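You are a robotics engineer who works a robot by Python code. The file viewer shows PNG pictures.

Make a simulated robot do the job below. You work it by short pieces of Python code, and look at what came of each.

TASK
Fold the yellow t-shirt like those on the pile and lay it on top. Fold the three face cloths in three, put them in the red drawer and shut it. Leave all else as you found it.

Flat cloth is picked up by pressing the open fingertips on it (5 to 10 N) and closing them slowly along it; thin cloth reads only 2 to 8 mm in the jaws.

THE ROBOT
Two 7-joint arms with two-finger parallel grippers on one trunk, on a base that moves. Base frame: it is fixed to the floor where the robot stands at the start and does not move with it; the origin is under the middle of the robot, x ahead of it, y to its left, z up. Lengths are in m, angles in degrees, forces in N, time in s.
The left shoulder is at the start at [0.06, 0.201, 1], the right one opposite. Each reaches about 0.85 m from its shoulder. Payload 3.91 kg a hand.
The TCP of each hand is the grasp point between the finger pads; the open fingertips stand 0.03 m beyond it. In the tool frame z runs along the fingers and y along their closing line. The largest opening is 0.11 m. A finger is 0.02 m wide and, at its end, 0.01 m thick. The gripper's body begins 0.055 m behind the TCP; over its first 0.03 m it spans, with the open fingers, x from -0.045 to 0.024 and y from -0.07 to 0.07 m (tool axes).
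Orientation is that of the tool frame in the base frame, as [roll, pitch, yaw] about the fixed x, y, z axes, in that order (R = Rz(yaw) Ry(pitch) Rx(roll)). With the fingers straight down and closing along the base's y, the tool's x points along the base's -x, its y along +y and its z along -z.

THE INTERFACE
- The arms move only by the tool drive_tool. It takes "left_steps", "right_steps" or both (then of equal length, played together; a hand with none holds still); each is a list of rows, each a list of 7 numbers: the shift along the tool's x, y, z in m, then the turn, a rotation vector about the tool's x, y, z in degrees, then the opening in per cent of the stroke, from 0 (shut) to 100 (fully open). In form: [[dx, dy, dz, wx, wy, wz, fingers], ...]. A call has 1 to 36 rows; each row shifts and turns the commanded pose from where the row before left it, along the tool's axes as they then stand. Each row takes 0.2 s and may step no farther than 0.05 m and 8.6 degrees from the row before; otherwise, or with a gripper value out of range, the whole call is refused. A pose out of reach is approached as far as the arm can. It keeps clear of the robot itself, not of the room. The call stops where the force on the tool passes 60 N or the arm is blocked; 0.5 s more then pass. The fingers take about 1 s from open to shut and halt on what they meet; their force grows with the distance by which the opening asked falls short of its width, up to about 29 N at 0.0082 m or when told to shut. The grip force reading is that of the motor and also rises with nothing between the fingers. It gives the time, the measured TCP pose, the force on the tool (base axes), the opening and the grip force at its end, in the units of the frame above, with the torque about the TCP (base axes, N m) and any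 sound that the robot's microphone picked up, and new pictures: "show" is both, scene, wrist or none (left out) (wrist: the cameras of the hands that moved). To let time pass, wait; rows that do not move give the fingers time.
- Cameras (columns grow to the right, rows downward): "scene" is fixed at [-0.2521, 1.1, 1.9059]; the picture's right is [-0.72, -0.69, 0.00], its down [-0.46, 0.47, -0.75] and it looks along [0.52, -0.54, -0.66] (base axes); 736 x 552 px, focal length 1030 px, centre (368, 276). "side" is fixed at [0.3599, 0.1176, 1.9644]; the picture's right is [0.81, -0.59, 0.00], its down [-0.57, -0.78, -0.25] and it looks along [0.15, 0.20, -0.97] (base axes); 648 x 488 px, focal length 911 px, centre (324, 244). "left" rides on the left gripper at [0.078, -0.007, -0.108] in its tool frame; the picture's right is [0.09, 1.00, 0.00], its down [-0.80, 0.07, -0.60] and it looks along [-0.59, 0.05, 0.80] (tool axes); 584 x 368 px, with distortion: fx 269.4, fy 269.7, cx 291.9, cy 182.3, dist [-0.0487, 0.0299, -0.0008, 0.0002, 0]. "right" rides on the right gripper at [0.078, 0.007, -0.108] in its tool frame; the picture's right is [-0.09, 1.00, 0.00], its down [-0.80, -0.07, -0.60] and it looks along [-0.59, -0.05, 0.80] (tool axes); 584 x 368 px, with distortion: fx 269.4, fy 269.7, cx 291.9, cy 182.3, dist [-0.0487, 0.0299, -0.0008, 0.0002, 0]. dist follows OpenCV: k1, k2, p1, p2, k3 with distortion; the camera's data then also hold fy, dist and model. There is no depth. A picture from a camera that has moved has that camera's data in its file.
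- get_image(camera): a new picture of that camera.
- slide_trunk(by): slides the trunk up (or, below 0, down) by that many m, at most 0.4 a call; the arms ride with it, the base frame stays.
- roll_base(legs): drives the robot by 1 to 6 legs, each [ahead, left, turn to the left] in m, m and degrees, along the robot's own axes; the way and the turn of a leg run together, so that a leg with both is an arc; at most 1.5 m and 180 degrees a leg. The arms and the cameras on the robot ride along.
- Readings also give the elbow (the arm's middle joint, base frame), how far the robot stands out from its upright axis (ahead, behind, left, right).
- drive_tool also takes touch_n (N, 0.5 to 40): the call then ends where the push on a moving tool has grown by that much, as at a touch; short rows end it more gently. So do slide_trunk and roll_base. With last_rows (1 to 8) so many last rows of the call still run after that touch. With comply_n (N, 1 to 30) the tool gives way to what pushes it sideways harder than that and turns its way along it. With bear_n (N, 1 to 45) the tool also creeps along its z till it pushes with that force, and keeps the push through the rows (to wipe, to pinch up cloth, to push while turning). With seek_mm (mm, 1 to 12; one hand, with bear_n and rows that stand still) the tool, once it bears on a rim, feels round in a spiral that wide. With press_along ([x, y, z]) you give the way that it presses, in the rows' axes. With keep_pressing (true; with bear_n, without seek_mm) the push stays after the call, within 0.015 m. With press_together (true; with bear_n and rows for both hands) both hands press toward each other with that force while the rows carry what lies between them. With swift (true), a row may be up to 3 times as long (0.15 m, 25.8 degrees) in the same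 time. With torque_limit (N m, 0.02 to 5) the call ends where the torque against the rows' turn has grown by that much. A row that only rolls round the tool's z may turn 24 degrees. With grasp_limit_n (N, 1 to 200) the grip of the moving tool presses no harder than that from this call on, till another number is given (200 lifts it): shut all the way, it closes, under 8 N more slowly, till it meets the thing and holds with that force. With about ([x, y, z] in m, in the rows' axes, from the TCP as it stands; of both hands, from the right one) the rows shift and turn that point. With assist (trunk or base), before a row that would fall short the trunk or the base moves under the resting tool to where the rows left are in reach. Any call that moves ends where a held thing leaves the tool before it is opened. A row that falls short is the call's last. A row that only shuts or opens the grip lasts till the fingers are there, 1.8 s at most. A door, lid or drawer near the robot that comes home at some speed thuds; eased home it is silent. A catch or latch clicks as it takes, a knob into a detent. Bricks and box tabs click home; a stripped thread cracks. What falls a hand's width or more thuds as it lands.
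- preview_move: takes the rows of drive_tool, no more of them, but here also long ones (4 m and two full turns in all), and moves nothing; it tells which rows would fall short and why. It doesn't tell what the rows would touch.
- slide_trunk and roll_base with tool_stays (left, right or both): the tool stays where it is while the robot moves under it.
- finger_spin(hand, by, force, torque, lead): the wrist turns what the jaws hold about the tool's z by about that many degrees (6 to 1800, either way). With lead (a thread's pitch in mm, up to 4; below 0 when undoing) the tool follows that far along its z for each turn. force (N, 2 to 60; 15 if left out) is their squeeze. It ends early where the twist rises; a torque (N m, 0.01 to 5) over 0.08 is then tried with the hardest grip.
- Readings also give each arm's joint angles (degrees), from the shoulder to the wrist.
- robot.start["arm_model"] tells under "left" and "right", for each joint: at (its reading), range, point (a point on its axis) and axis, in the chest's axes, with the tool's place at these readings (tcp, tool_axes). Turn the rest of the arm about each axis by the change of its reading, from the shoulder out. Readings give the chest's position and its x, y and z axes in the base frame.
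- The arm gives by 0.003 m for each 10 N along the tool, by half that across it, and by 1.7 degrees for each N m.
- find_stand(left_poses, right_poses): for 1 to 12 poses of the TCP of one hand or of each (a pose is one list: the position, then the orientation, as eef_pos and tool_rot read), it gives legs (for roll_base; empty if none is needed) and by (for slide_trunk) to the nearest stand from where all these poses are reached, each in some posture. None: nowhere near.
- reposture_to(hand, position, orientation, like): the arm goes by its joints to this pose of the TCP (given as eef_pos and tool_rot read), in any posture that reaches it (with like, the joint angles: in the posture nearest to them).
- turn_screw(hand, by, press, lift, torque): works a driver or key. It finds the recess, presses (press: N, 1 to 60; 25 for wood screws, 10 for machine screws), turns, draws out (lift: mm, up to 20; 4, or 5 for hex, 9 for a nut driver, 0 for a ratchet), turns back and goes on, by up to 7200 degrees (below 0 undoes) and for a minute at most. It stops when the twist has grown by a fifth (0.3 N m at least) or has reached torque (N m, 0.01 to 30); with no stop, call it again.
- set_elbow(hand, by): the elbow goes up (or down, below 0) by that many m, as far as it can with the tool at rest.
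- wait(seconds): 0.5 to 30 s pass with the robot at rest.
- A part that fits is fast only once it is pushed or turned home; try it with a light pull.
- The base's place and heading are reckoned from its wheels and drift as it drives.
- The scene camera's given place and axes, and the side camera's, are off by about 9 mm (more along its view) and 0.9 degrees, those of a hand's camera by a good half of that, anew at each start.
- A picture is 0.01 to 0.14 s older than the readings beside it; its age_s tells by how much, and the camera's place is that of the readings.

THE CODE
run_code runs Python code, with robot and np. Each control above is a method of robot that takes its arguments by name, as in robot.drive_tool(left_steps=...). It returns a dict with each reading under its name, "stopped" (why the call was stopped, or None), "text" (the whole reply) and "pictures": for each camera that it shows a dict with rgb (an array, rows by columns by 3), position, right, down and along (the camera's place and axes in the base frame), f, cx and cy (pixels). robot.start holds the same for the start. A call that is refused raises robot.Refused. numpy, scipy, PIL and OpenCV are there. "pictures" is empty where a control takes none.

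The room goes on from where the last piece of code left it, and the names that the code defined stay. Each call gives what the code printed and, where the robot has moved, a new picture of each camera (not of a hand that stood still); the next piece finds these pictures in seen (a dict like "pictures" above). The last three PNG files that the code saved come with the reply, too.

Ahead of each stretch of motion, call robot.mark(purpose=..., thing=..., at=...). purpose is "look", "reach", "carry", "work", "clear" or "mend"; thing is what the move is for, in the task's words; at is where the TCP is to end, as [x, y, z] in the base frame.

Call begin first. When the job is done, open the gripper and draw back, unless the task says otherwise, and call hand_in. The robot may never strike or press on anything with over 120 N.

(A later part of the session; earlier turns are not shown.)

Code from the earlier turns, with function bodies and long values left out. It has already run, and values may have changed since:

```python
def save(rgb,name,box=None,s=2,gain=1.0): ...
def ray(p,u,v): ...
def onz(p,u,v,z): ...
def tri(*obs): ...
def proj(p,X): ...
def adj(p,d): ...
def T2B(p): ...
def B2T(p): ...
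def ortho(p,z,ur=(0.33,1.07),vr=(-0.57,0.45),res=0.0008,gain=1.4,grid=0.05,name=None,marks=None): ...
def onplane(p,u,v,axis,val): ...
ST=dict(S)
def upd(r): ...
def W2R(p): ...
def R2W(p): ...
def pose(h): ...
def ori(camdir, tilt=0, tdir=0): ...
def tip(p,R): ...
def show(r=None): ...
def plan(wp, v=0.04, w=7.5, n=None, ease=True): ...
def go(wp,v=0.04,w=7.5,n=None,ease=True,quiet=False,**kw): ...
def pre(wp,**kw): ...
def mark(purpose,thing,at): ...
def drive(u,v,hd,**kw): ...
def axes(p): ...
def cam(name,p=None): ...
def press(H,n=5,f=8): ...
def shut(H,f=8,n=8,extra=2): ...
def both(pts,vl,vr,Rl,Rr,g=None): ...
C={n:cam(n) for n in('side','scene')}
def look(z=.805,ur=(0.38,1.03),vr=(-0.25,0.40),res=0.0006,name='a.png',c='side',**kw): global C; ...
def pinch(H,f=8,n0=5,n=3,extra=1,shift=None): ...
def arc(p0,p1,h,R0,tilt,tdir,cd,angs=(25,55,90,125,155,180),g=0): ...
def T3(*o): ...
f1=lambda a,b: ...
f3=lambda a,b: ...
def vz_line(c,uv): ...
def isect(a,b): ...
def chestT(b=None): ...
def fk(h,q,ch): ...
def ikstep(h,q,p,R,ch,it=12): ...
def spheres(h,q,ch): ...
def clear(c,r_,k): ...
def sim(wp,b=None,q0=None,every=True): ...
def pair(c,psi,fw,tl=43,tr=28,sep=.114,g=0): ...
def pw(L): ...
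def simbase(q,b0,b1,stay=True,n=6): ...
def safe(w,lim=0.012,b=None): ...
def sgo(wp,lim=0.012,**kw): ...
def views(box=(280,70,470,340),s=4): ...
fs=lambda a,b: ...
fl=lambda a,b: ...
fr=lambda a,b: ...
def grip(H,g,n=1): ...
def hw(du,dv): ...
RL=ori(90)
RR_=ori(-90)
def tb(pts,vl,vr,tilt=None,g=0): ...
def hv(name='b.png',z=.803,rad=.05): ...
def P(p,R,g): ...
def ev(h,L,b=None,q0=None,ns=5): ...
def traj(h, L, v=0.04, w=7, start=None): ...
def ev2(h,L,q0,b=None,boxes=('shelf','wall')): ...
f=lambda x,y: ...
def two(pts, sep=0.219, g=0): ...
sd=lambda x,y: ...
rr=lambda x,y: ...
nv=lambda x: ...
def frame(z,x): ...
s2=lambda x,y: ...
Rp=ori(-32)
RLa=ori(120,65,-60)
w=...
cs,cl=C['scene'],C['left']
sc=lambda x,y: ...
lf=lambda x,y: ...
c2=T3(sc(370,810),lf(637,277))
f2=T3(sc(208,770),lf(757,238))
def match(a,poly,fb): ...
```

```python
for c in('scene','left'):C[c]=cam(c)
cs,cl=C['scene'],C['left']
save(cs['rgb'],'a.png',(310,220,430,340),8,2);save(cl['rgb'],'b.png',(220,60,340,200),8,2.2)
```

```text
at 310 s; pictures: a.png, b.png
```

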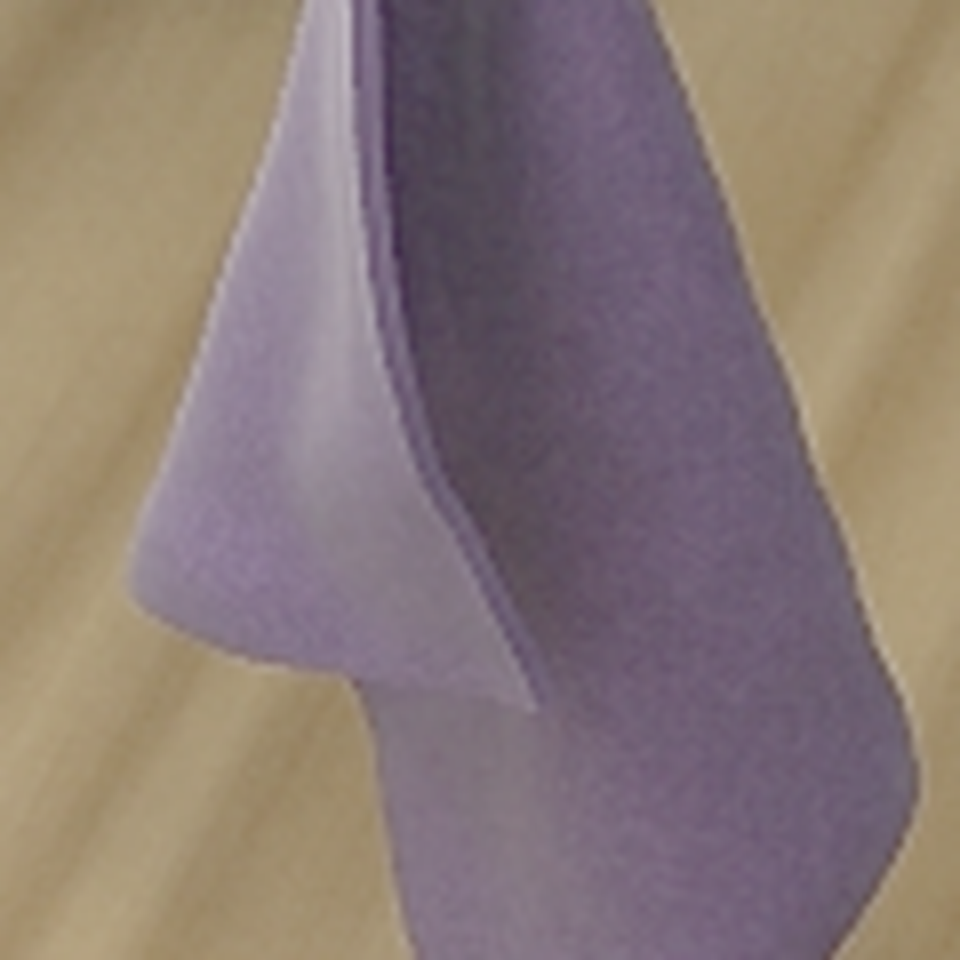

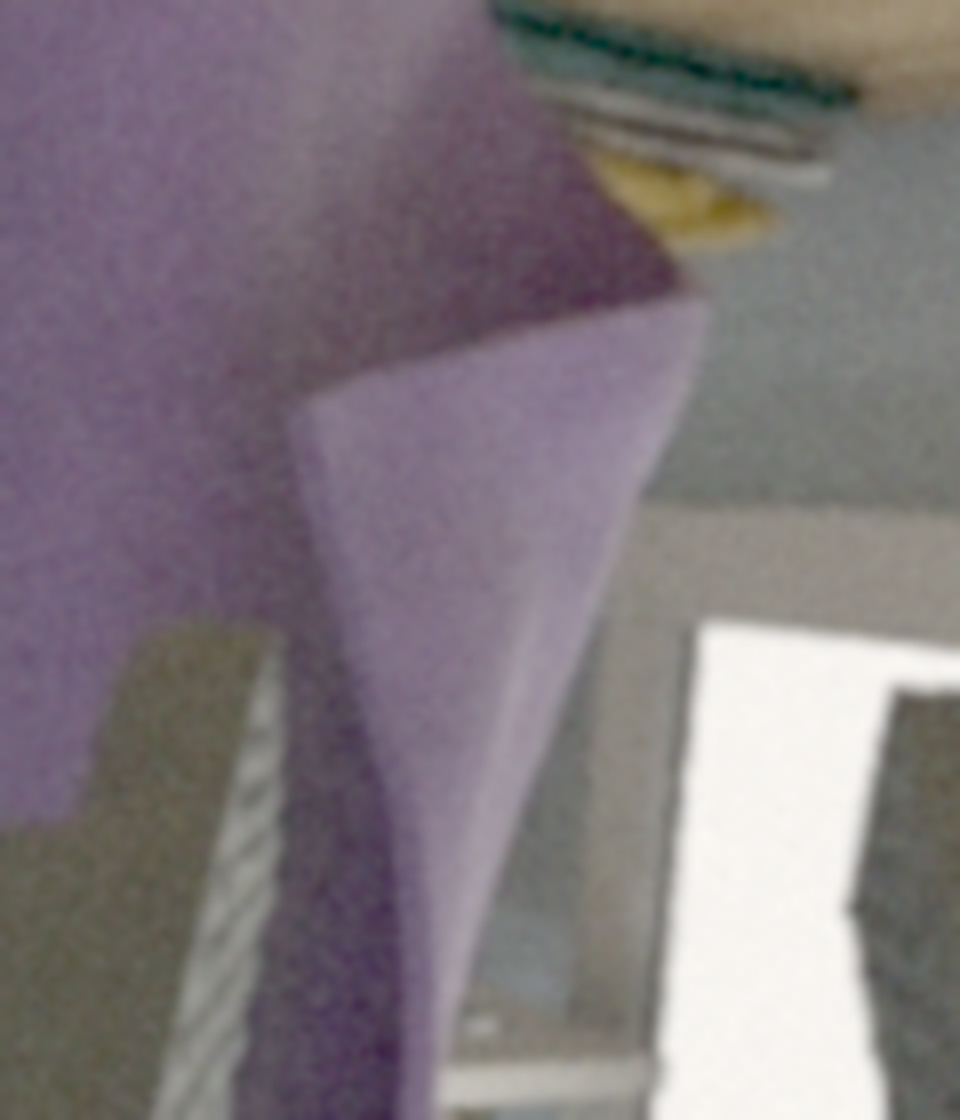

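```python
sc=lambda x,y:(cs,310+x/8,220+y/8);lf=lambda x,y:(cl,220+x/8,60+y/8)
c2=T3(sc(543,708),lf(298,405));print('corner',c2);f2=T3(sc(133,590),lf(705,297));print('fold',f2)
for s in[(450,690),(350,677),(250,660)]:print('bottom hem',match(sc(*s),[(298,405),(400,368),(500,340),(600,312),(705,297)],lf))
for s in[(495,600),(435,490),(390,330)]:print('top hem',match(sc(*s),[(298,405),(325,550),(365,690),(405,830),(420,1000),(420,1120)],lf))
old=(cs['rgb'].astype(float),cl['rgb'].astype(float))
for c in('scene','left'):C[c]=cam(c)
save(C['scene']['rgb'],'a.png',(310,220,430,340),8,2);save(C['left']['rgb'],'b.png',(220,60,340,200),8,2.2)
```

```text
corner (array([0.5654, 0.1635, 0.971 ]), [0.0, 0.0])
fold (array([0.6508, 0.1302, 0.9449]), [0.0018, 0.0018])
bottom hem (array([0.5843, 0.1571, 0.9638]), array([413., 364.]))
bottom hem (array([0.6037, 0.1527, 0.9572]), array([526., 333.]))
bottom hem (array([0.6238, 0.148 , 0.951 ]), array([632., 307.]))
top hem (array([0.5717, 0.1689, 0.9981]), array([348., 631.]))
top hem (array([0.5753, 0.1858, 1.0353]), array([415., 948.]))
top hem (array([0.5908, 0.161 , 1.0447]), array([418., 976.]))
at 310 s; pictures: a.png, b.png
```

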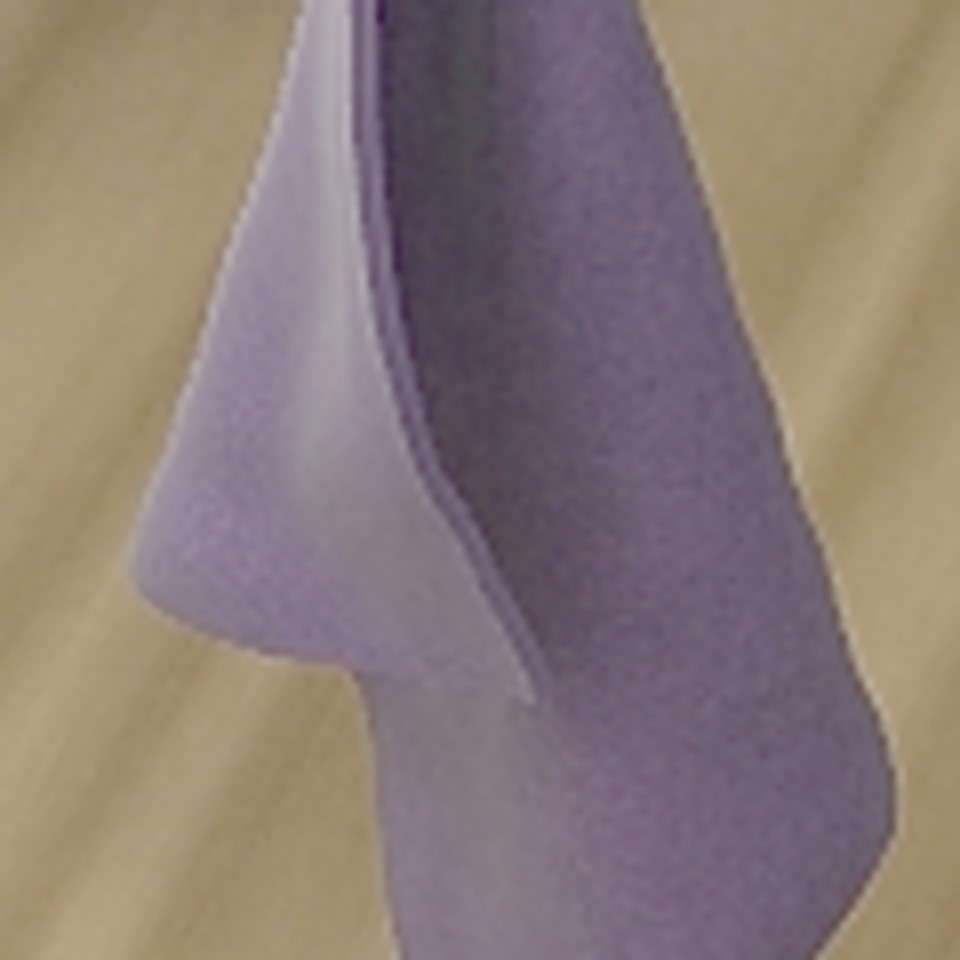

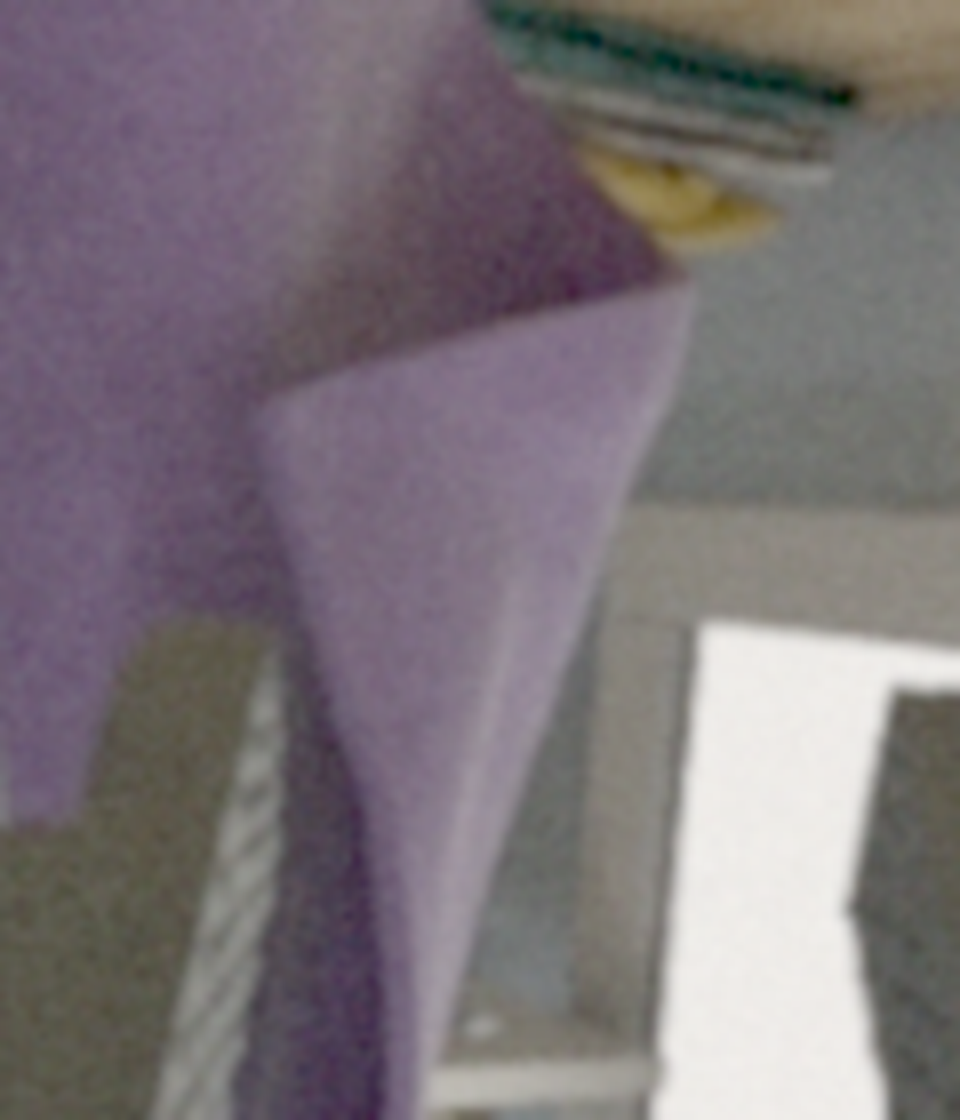

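```python
Rl=ori(140,72,-40);zl=Rl.apply([0,0,1]);tl_=np.array([.587,.159,.975])
w={'left':[P([.535,.225,.995],ori(133,70,-47),38),P(tl_-.05*zl,Rl,38)]}
sim({'left':w['left']+[P(tl_,Rl,38)]})
mark('reach','purple face cloth',list(tip(tl_,Rl)))
sgo(w,v=.025,w=6)
for c in('scene','left'):C[c]=cam(c)
save(C['scene']['rgb'],'a.png',(310,220,470,380),6,2);save(C['left']['rgb'],'b.png',(200,20,400,220),5,2.2)
```

```text
0 err 0.000 {} ('l', [-9, 18, -14, 135, 116, 43, -164], [0.24, 0.45, 1.35])
1 err 0.000 {} ('l', [-19, 25, -13, 137, 144, 46, -180], [0.27, 0.42, 1.34])
2 err 0.000 {} ('l', [-21, 33, -11, 129, 149, 46, -181], [0.31, 0.39, 1.33])
model clearance >0.07
stopped: None | t 312.1
left tcp [0.5283 0.2078 1.0002] tip [0.5502 0.1894 0.991 ] x [-0.24  0.19 -0.95] z [ 0.73 -0.61 -0.31] gap 0.0431 F [ 0.3 -0.9  0. ] q [-33.1, 26.7, -28.7, 136.9, 141.4, 50.3, -172.1] elb [0.27 0.38 1.35]
right tcp [0.5973 0.0894 1.198 ] tip [0.5976 0.0894 1.168 ] x [ 0.01 -1.   -0.  ] z [ 0.01  0.   -1.  ] gap 0.0041 F [-0.2  0.3 -0.4] q [-24.1, 37.8, 10.8, 46.9, -24.5, 105.5, -61.6] elb [ 0.33 -0.06  1.32]
base [0.0813 0.1528] 0.3 chest z 1.0386 out [0.57, 0.29, 0.3, 0.29]
at 312 s; pictures: scene, left, side, a.png, b.png
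```

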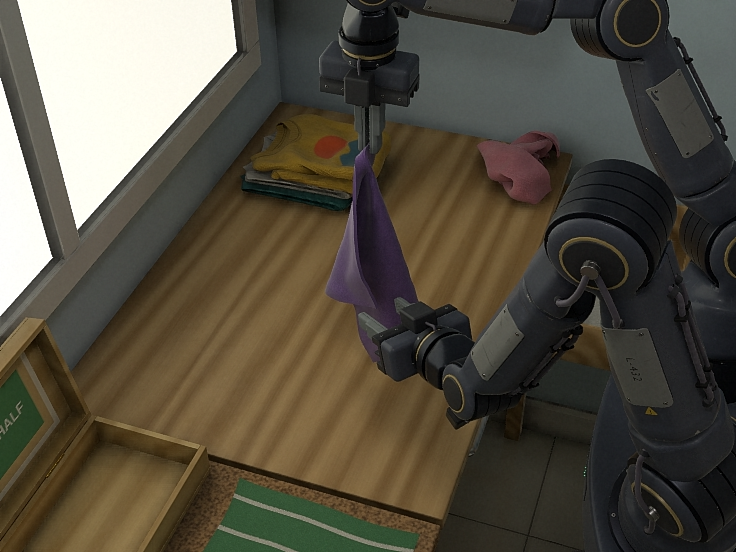

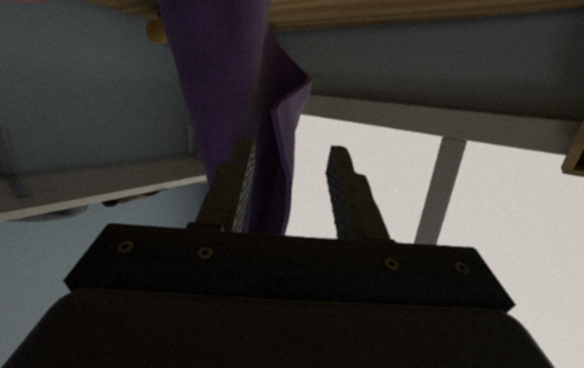

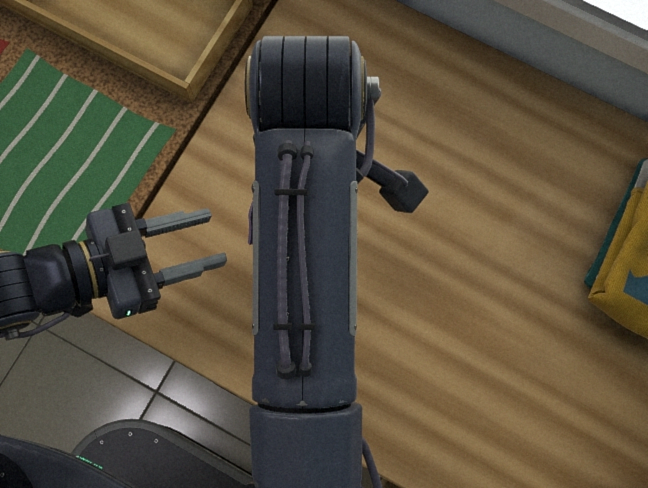

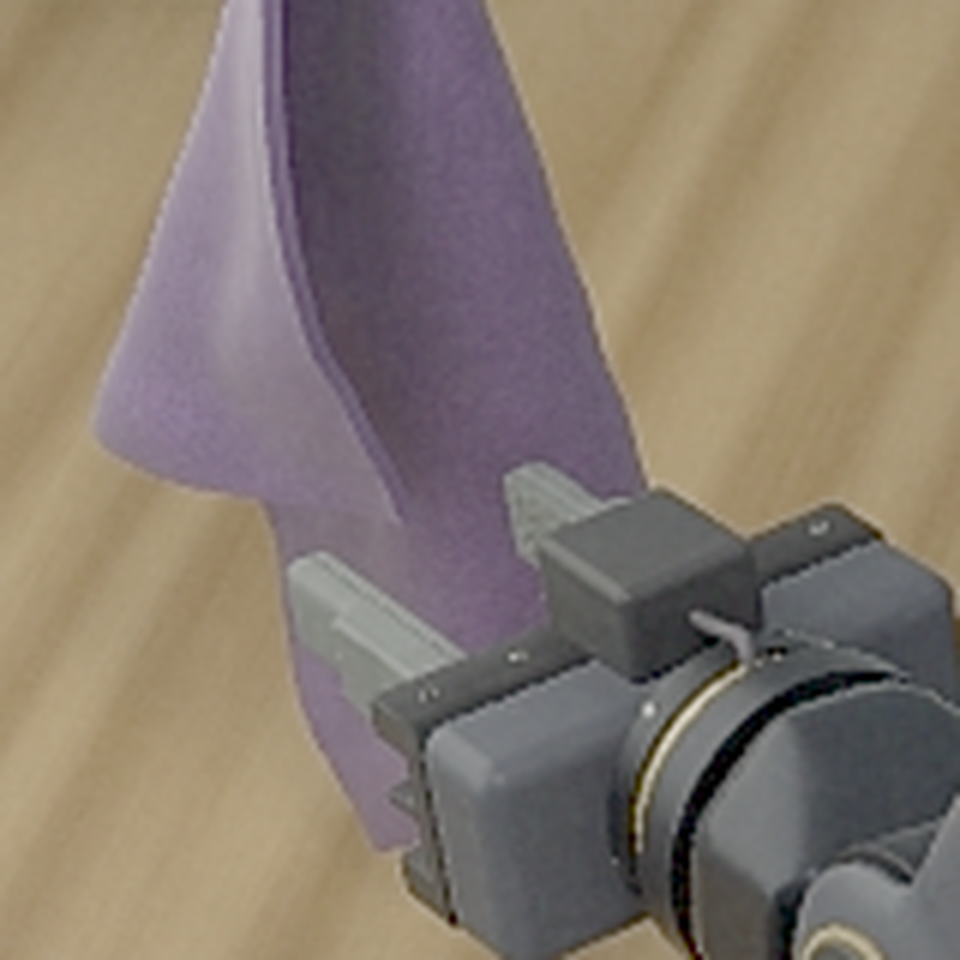

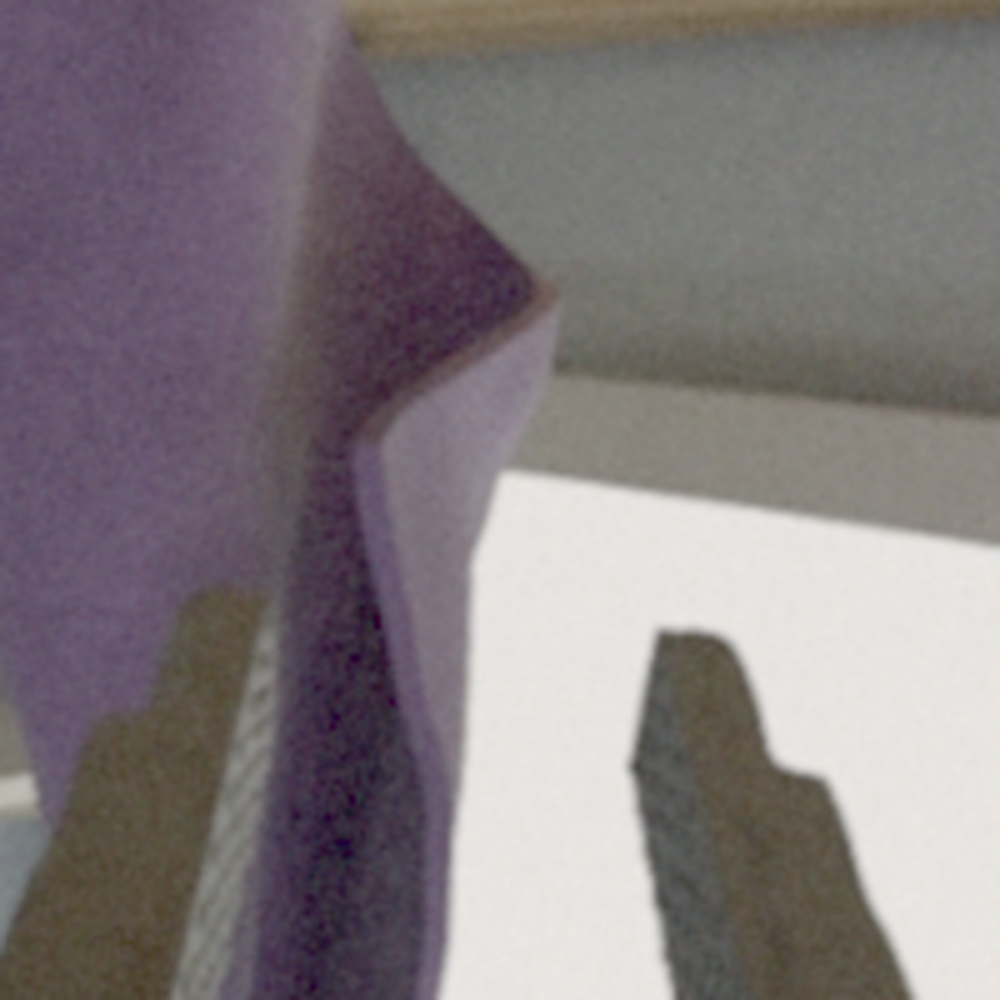

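```python
c2=T3((C['scene'],310+400/6,220+522/6),(C['left'],200+368/5,20+445/5));print(c2)
cc=(c2[0]+np.array([.5654,.1635,.971]))/2
tl_=cc+.023*nv([.88,-.36,-.33])+.011*nv([.3,-.05,.95]);print(tl_)
sgo({'left':[P(tl_,Rl,38)]},v=.014,quiet=True)
grip(['left'],0)
for c in('scene','left'):C[c]=cam(c)
save(C['scene']['rgb'],'a.png',(310,220,470,380),6,2);save(C['left']['rgb'],'b.png',(200,40,400,240),5,2.5);print(ST['left_joint angles'])
```

```text
(array([0.5679, 0.1581, 0.9694]), [0.0014, 0.0014])
[0.5901 0.152  0.9731]
model clearance >0.07
gaps 0.0028 0.0041 grip 29.4 28.9 None
[-46.4, 40.9, -40.0, 128.4, 145.2, 55.1, -162.1]
at 317 s; pictures: scene, left, side, a.png, b.png
```

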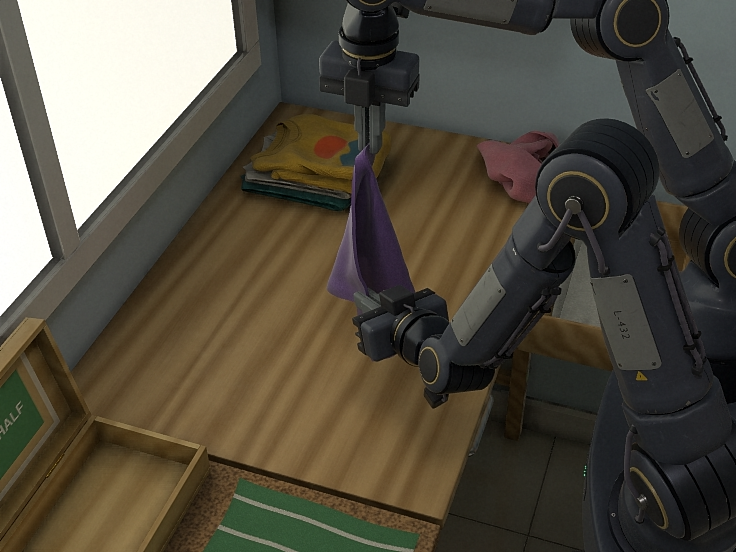

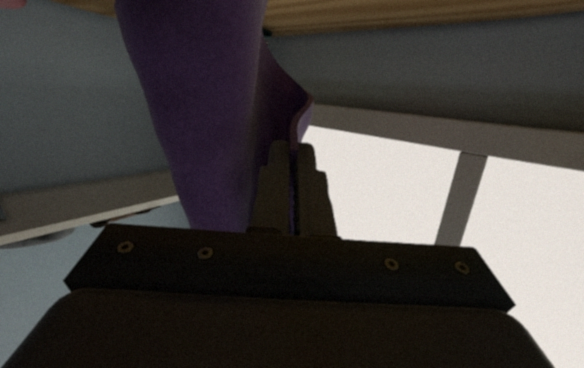

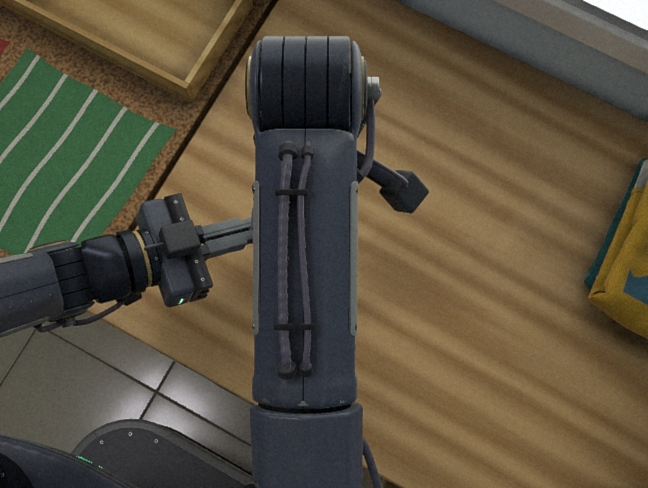

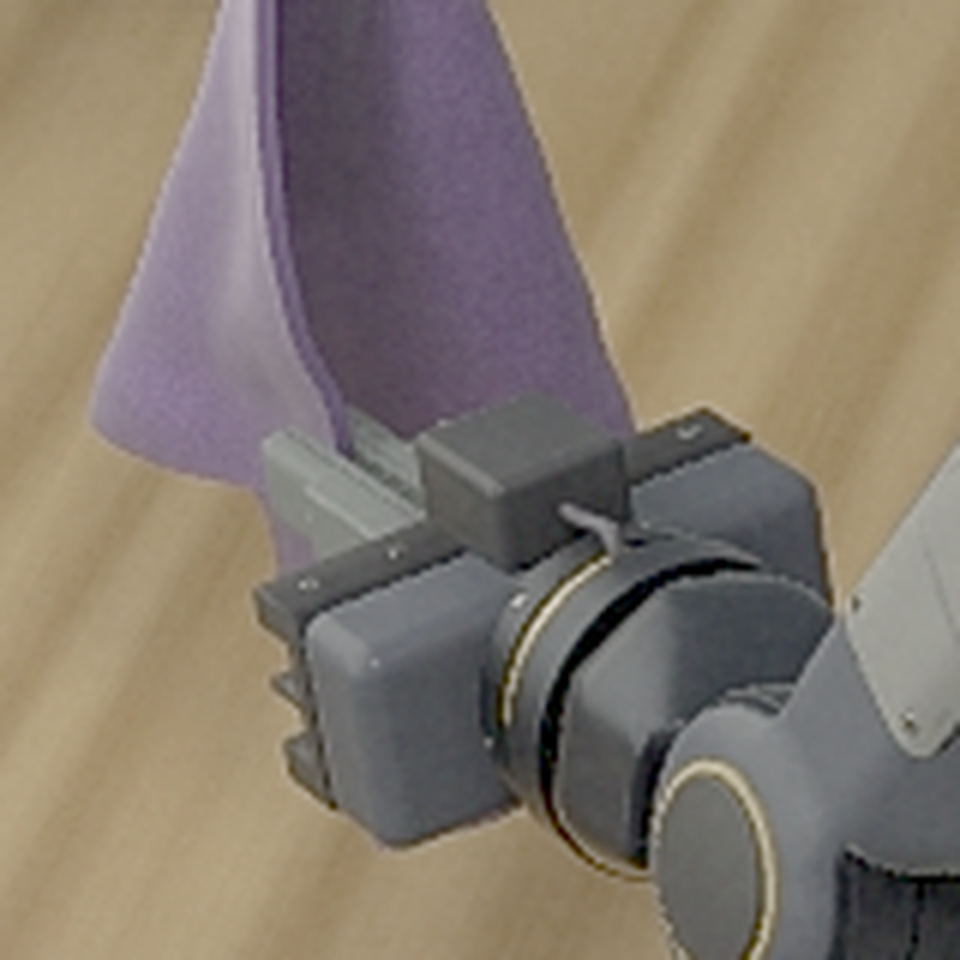

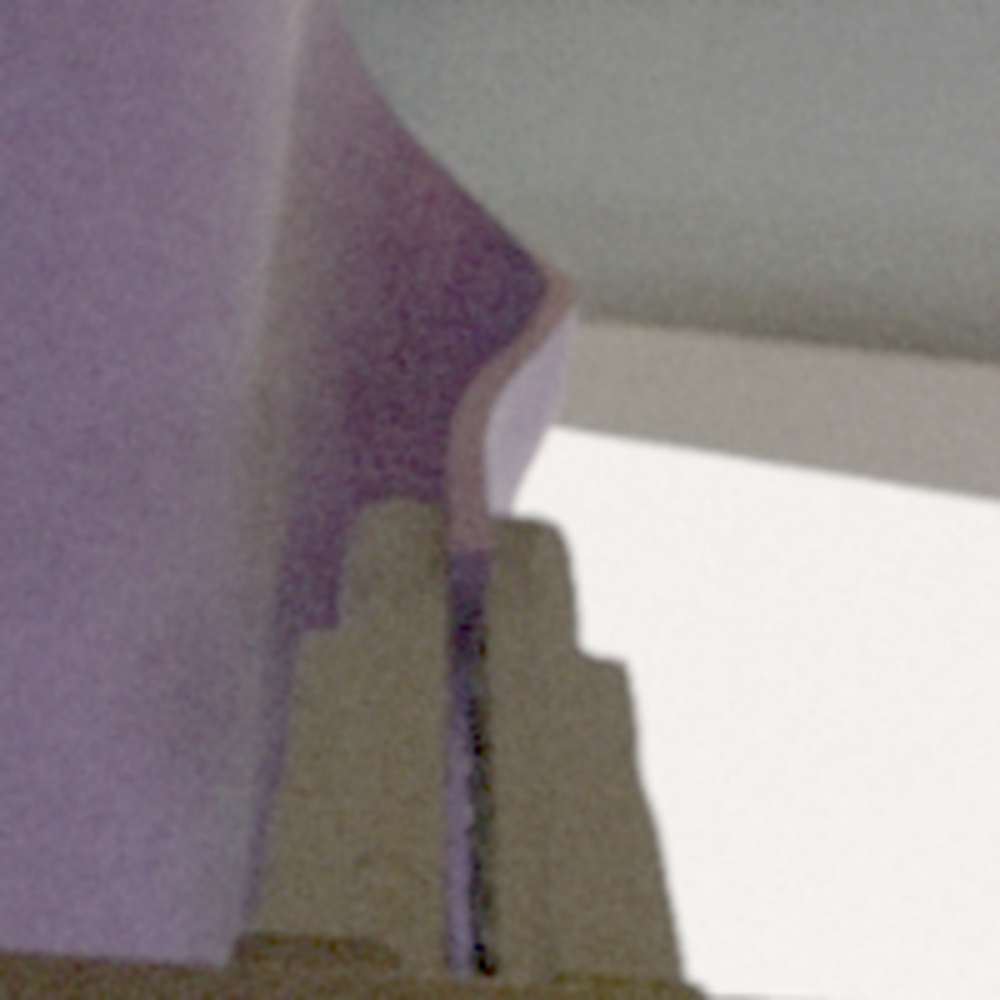

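```python
w={'left':[P([.562,.215,1.0],ori(125,62,-55),0),P([.515,.256,1.047],ori(106,32,-68),0),P([.47,.268,1.08],RL,0)],
   'right':[P([.57,.085,1.158],RR_,0),P([.515,.066,1.12],RR_,0),P([.47,.053,1.08],RR_,0)]}
sim(w)
mark('work','purple face cloth',[.47,.16,1.11])
sgo(w,v=.022,w=6)
views((300,100,600,460),3)
```

```text
0 err 0.000 {} ('l', [-38, 25, -45, 123, 94, 48, -137], [0.25, 0.38, 1.36]) ('r', [-24, 33, 11, 57, -23, 101, -59], [0.31, -0.07, 1.33])
1 err 0.000 {} ('l', [-63, 17, -63, 107, 29, 57, -88], [0.18, 0.39, 1.37]) ('r', [-21, 22, 12, 79, -21, 91, -55], [0.26, -0.11, 1.35])
2 err 0.000 {} ('l', [-78, 25, -67, 95, 4, 79, -79], [0.17, 0.33, 1.37]) ('r', [-20, 14, 12, 95, -20, 82, -53], [0.22, -0.13, 1.36])
model clearance >0.07
stopped: None | t 321.3
left tcp [0.4706 0.2684 1.1101] tip [0.4705 0.2683 1.0801] x [-0.  1. -0.] z [-0. -0. -1.] gap 0.0027 F [ 0.1 -0.3 -0.2] q [-78.9, 25.7, -67.9, 95.0, 4.3, 79.2, -78.8] elb [0.17 0.33 1.37]
right tcp [0.4693 0.055  1.1098] tip [0.4691 0.0551 1.0798] x [-0. -1. -0.] z [-0.01  0.   -1.  ] gap 0.0041 F [-0.2  0.3 -0.2] q [-20.1, 14.3, 11.7, 94.9, -19.7, 82.6, -53.2] elb [ 0.22 -0.13  1.36]
base [0.0812 0.1527] 0.3 chest z 1.0383 out [0.45, 0.29, 0.29, 0.36]
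at 322 s; pictures: scene, right, left, side, a.png, b.png, c.png
```

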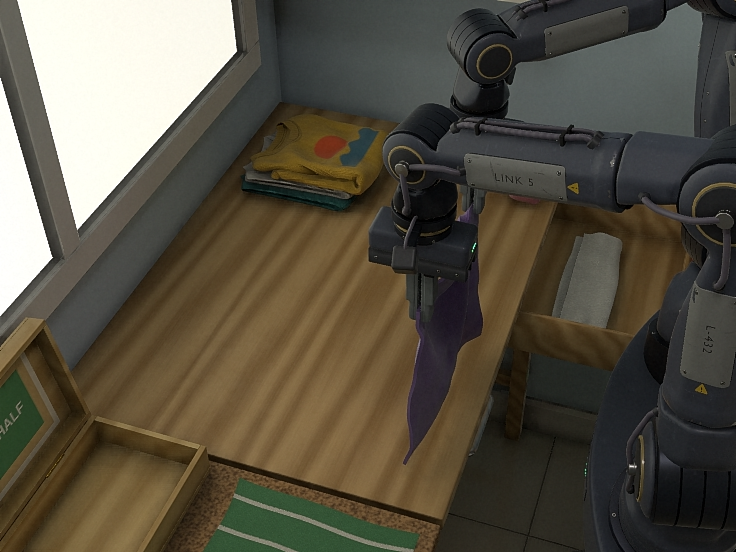

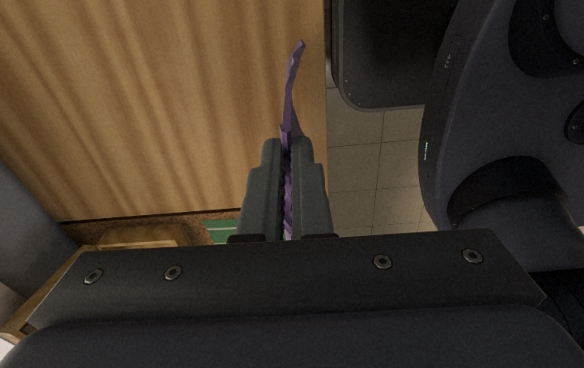

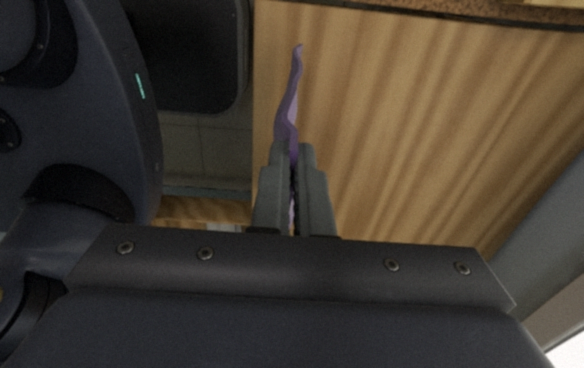

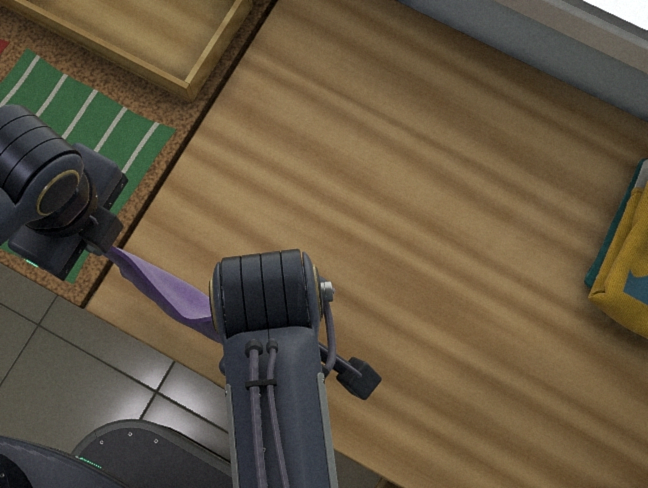

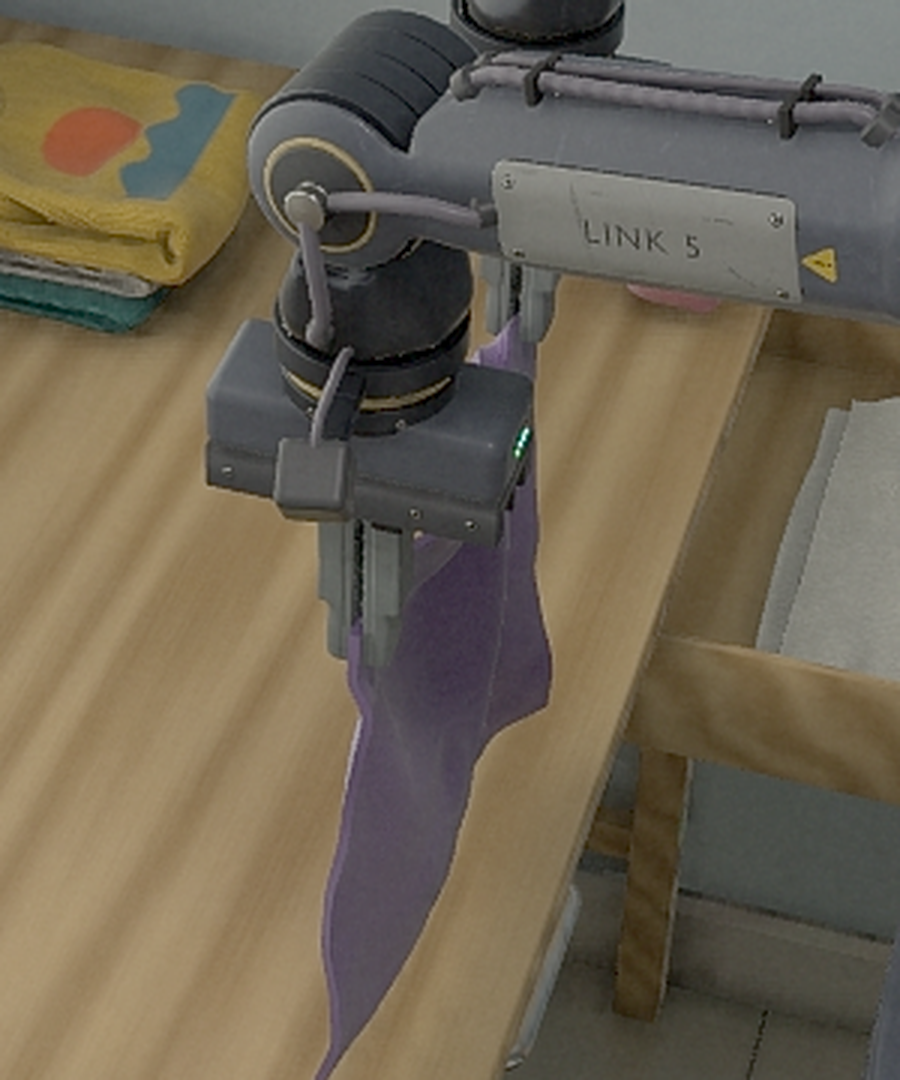

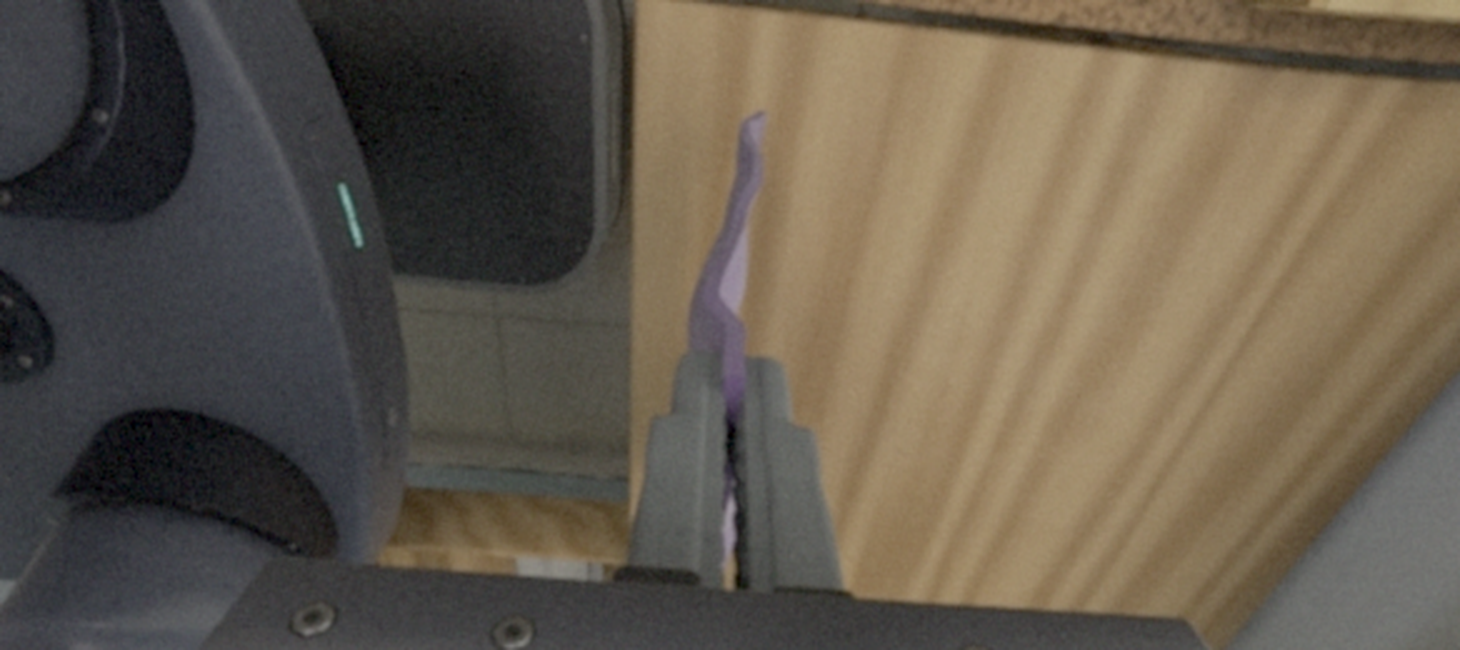

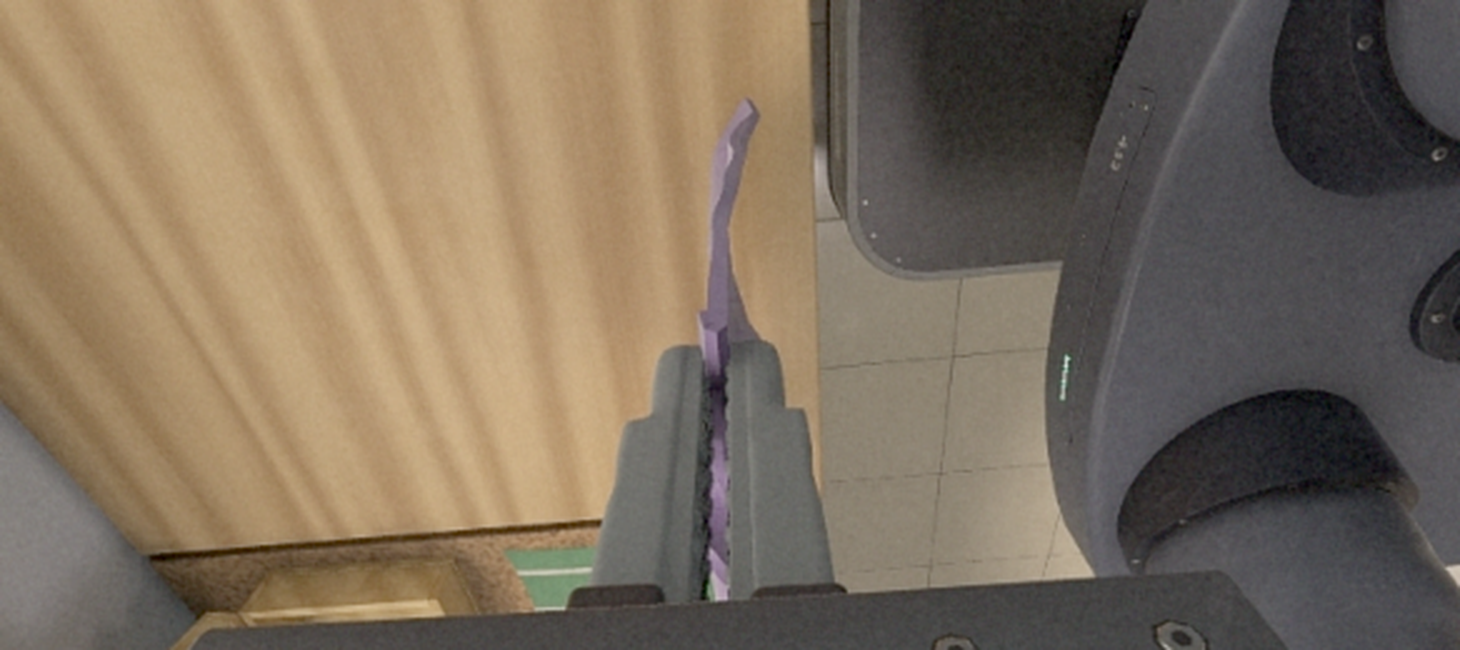

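```python
print(T3((C['scene'],405,464),(C['left'],300,45)),T3((C['scene'],482.5,335.5),(C['right'],300,41)))
```

```text
(array([0.482 , 0.2875, 0.8265]), [0.0037, 0.0037]) (array([0.451 , 0.0365, 0.8388]), [0.0028, 0.0028])
at 322 s; pictures: none, as the robot has not moved
```

```python
def tb2(pl,pr,vl,vr,tilt=None,g=0):
    return {'left':tb(pl,vl,vr,tilt,g)['left'],'right':tb(pr,vl,vr,tilt,g)['right']}
w=tb2([(.478,1.053),(.552,.997),(.671,.884),(.738,.818)],[(.482,1.043),(.551,.988),(.664,.879),(.728,.818)],.271,.052)
mark('work','purple face cloth',[.733,.16,.85])
sgo(w,v=.02)
look(.805,(0.40,0.85),(-0.05,0.36),0.0005)
C['left']=cam('left');C['right']=cam('right')
save(C['left']['rgb'],'b.png',(0,0,584,260),2,1.6);save(C['right']['rgb'],'c.png',(0,0,584,260),2,1.6)
```

```text
model clearance >0.07
stopped: None | t 327.7
left tcp [0.7375 0.2705 0.8481] tip [0.7376 0.2705 0.8181] x [ 0.  1. -0.] z [ 0. -0. -1.] gap 0.0027 F [-0.1 -0.2 -0.1] q [-23.4, 75.7, -44.0, 44.9, 23.9, 69.8, -91.0] elb [0.44 0.27 1.16]
right tcp [0.7293 0.0512 0.8494] tip [0.7295 0.0512 0.8194] x [-0. -1.  0.] z [ 0.01 -0.   -1.  ] gap 0.0041 F [-0.   0.1  0.2] q [-7.0, 68.1, 5.5, 49.0, -27.1, 68.3, -69.2] elb [ 0.45 -0.05  1.17]
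base [0.0812 0.1527] 0.3 chest z 1.0383 out [0.71, 0.29, 0.29, 0.29]
at 328 s; pictures: scene, right, left, side, a.png, b.png, c.png
```

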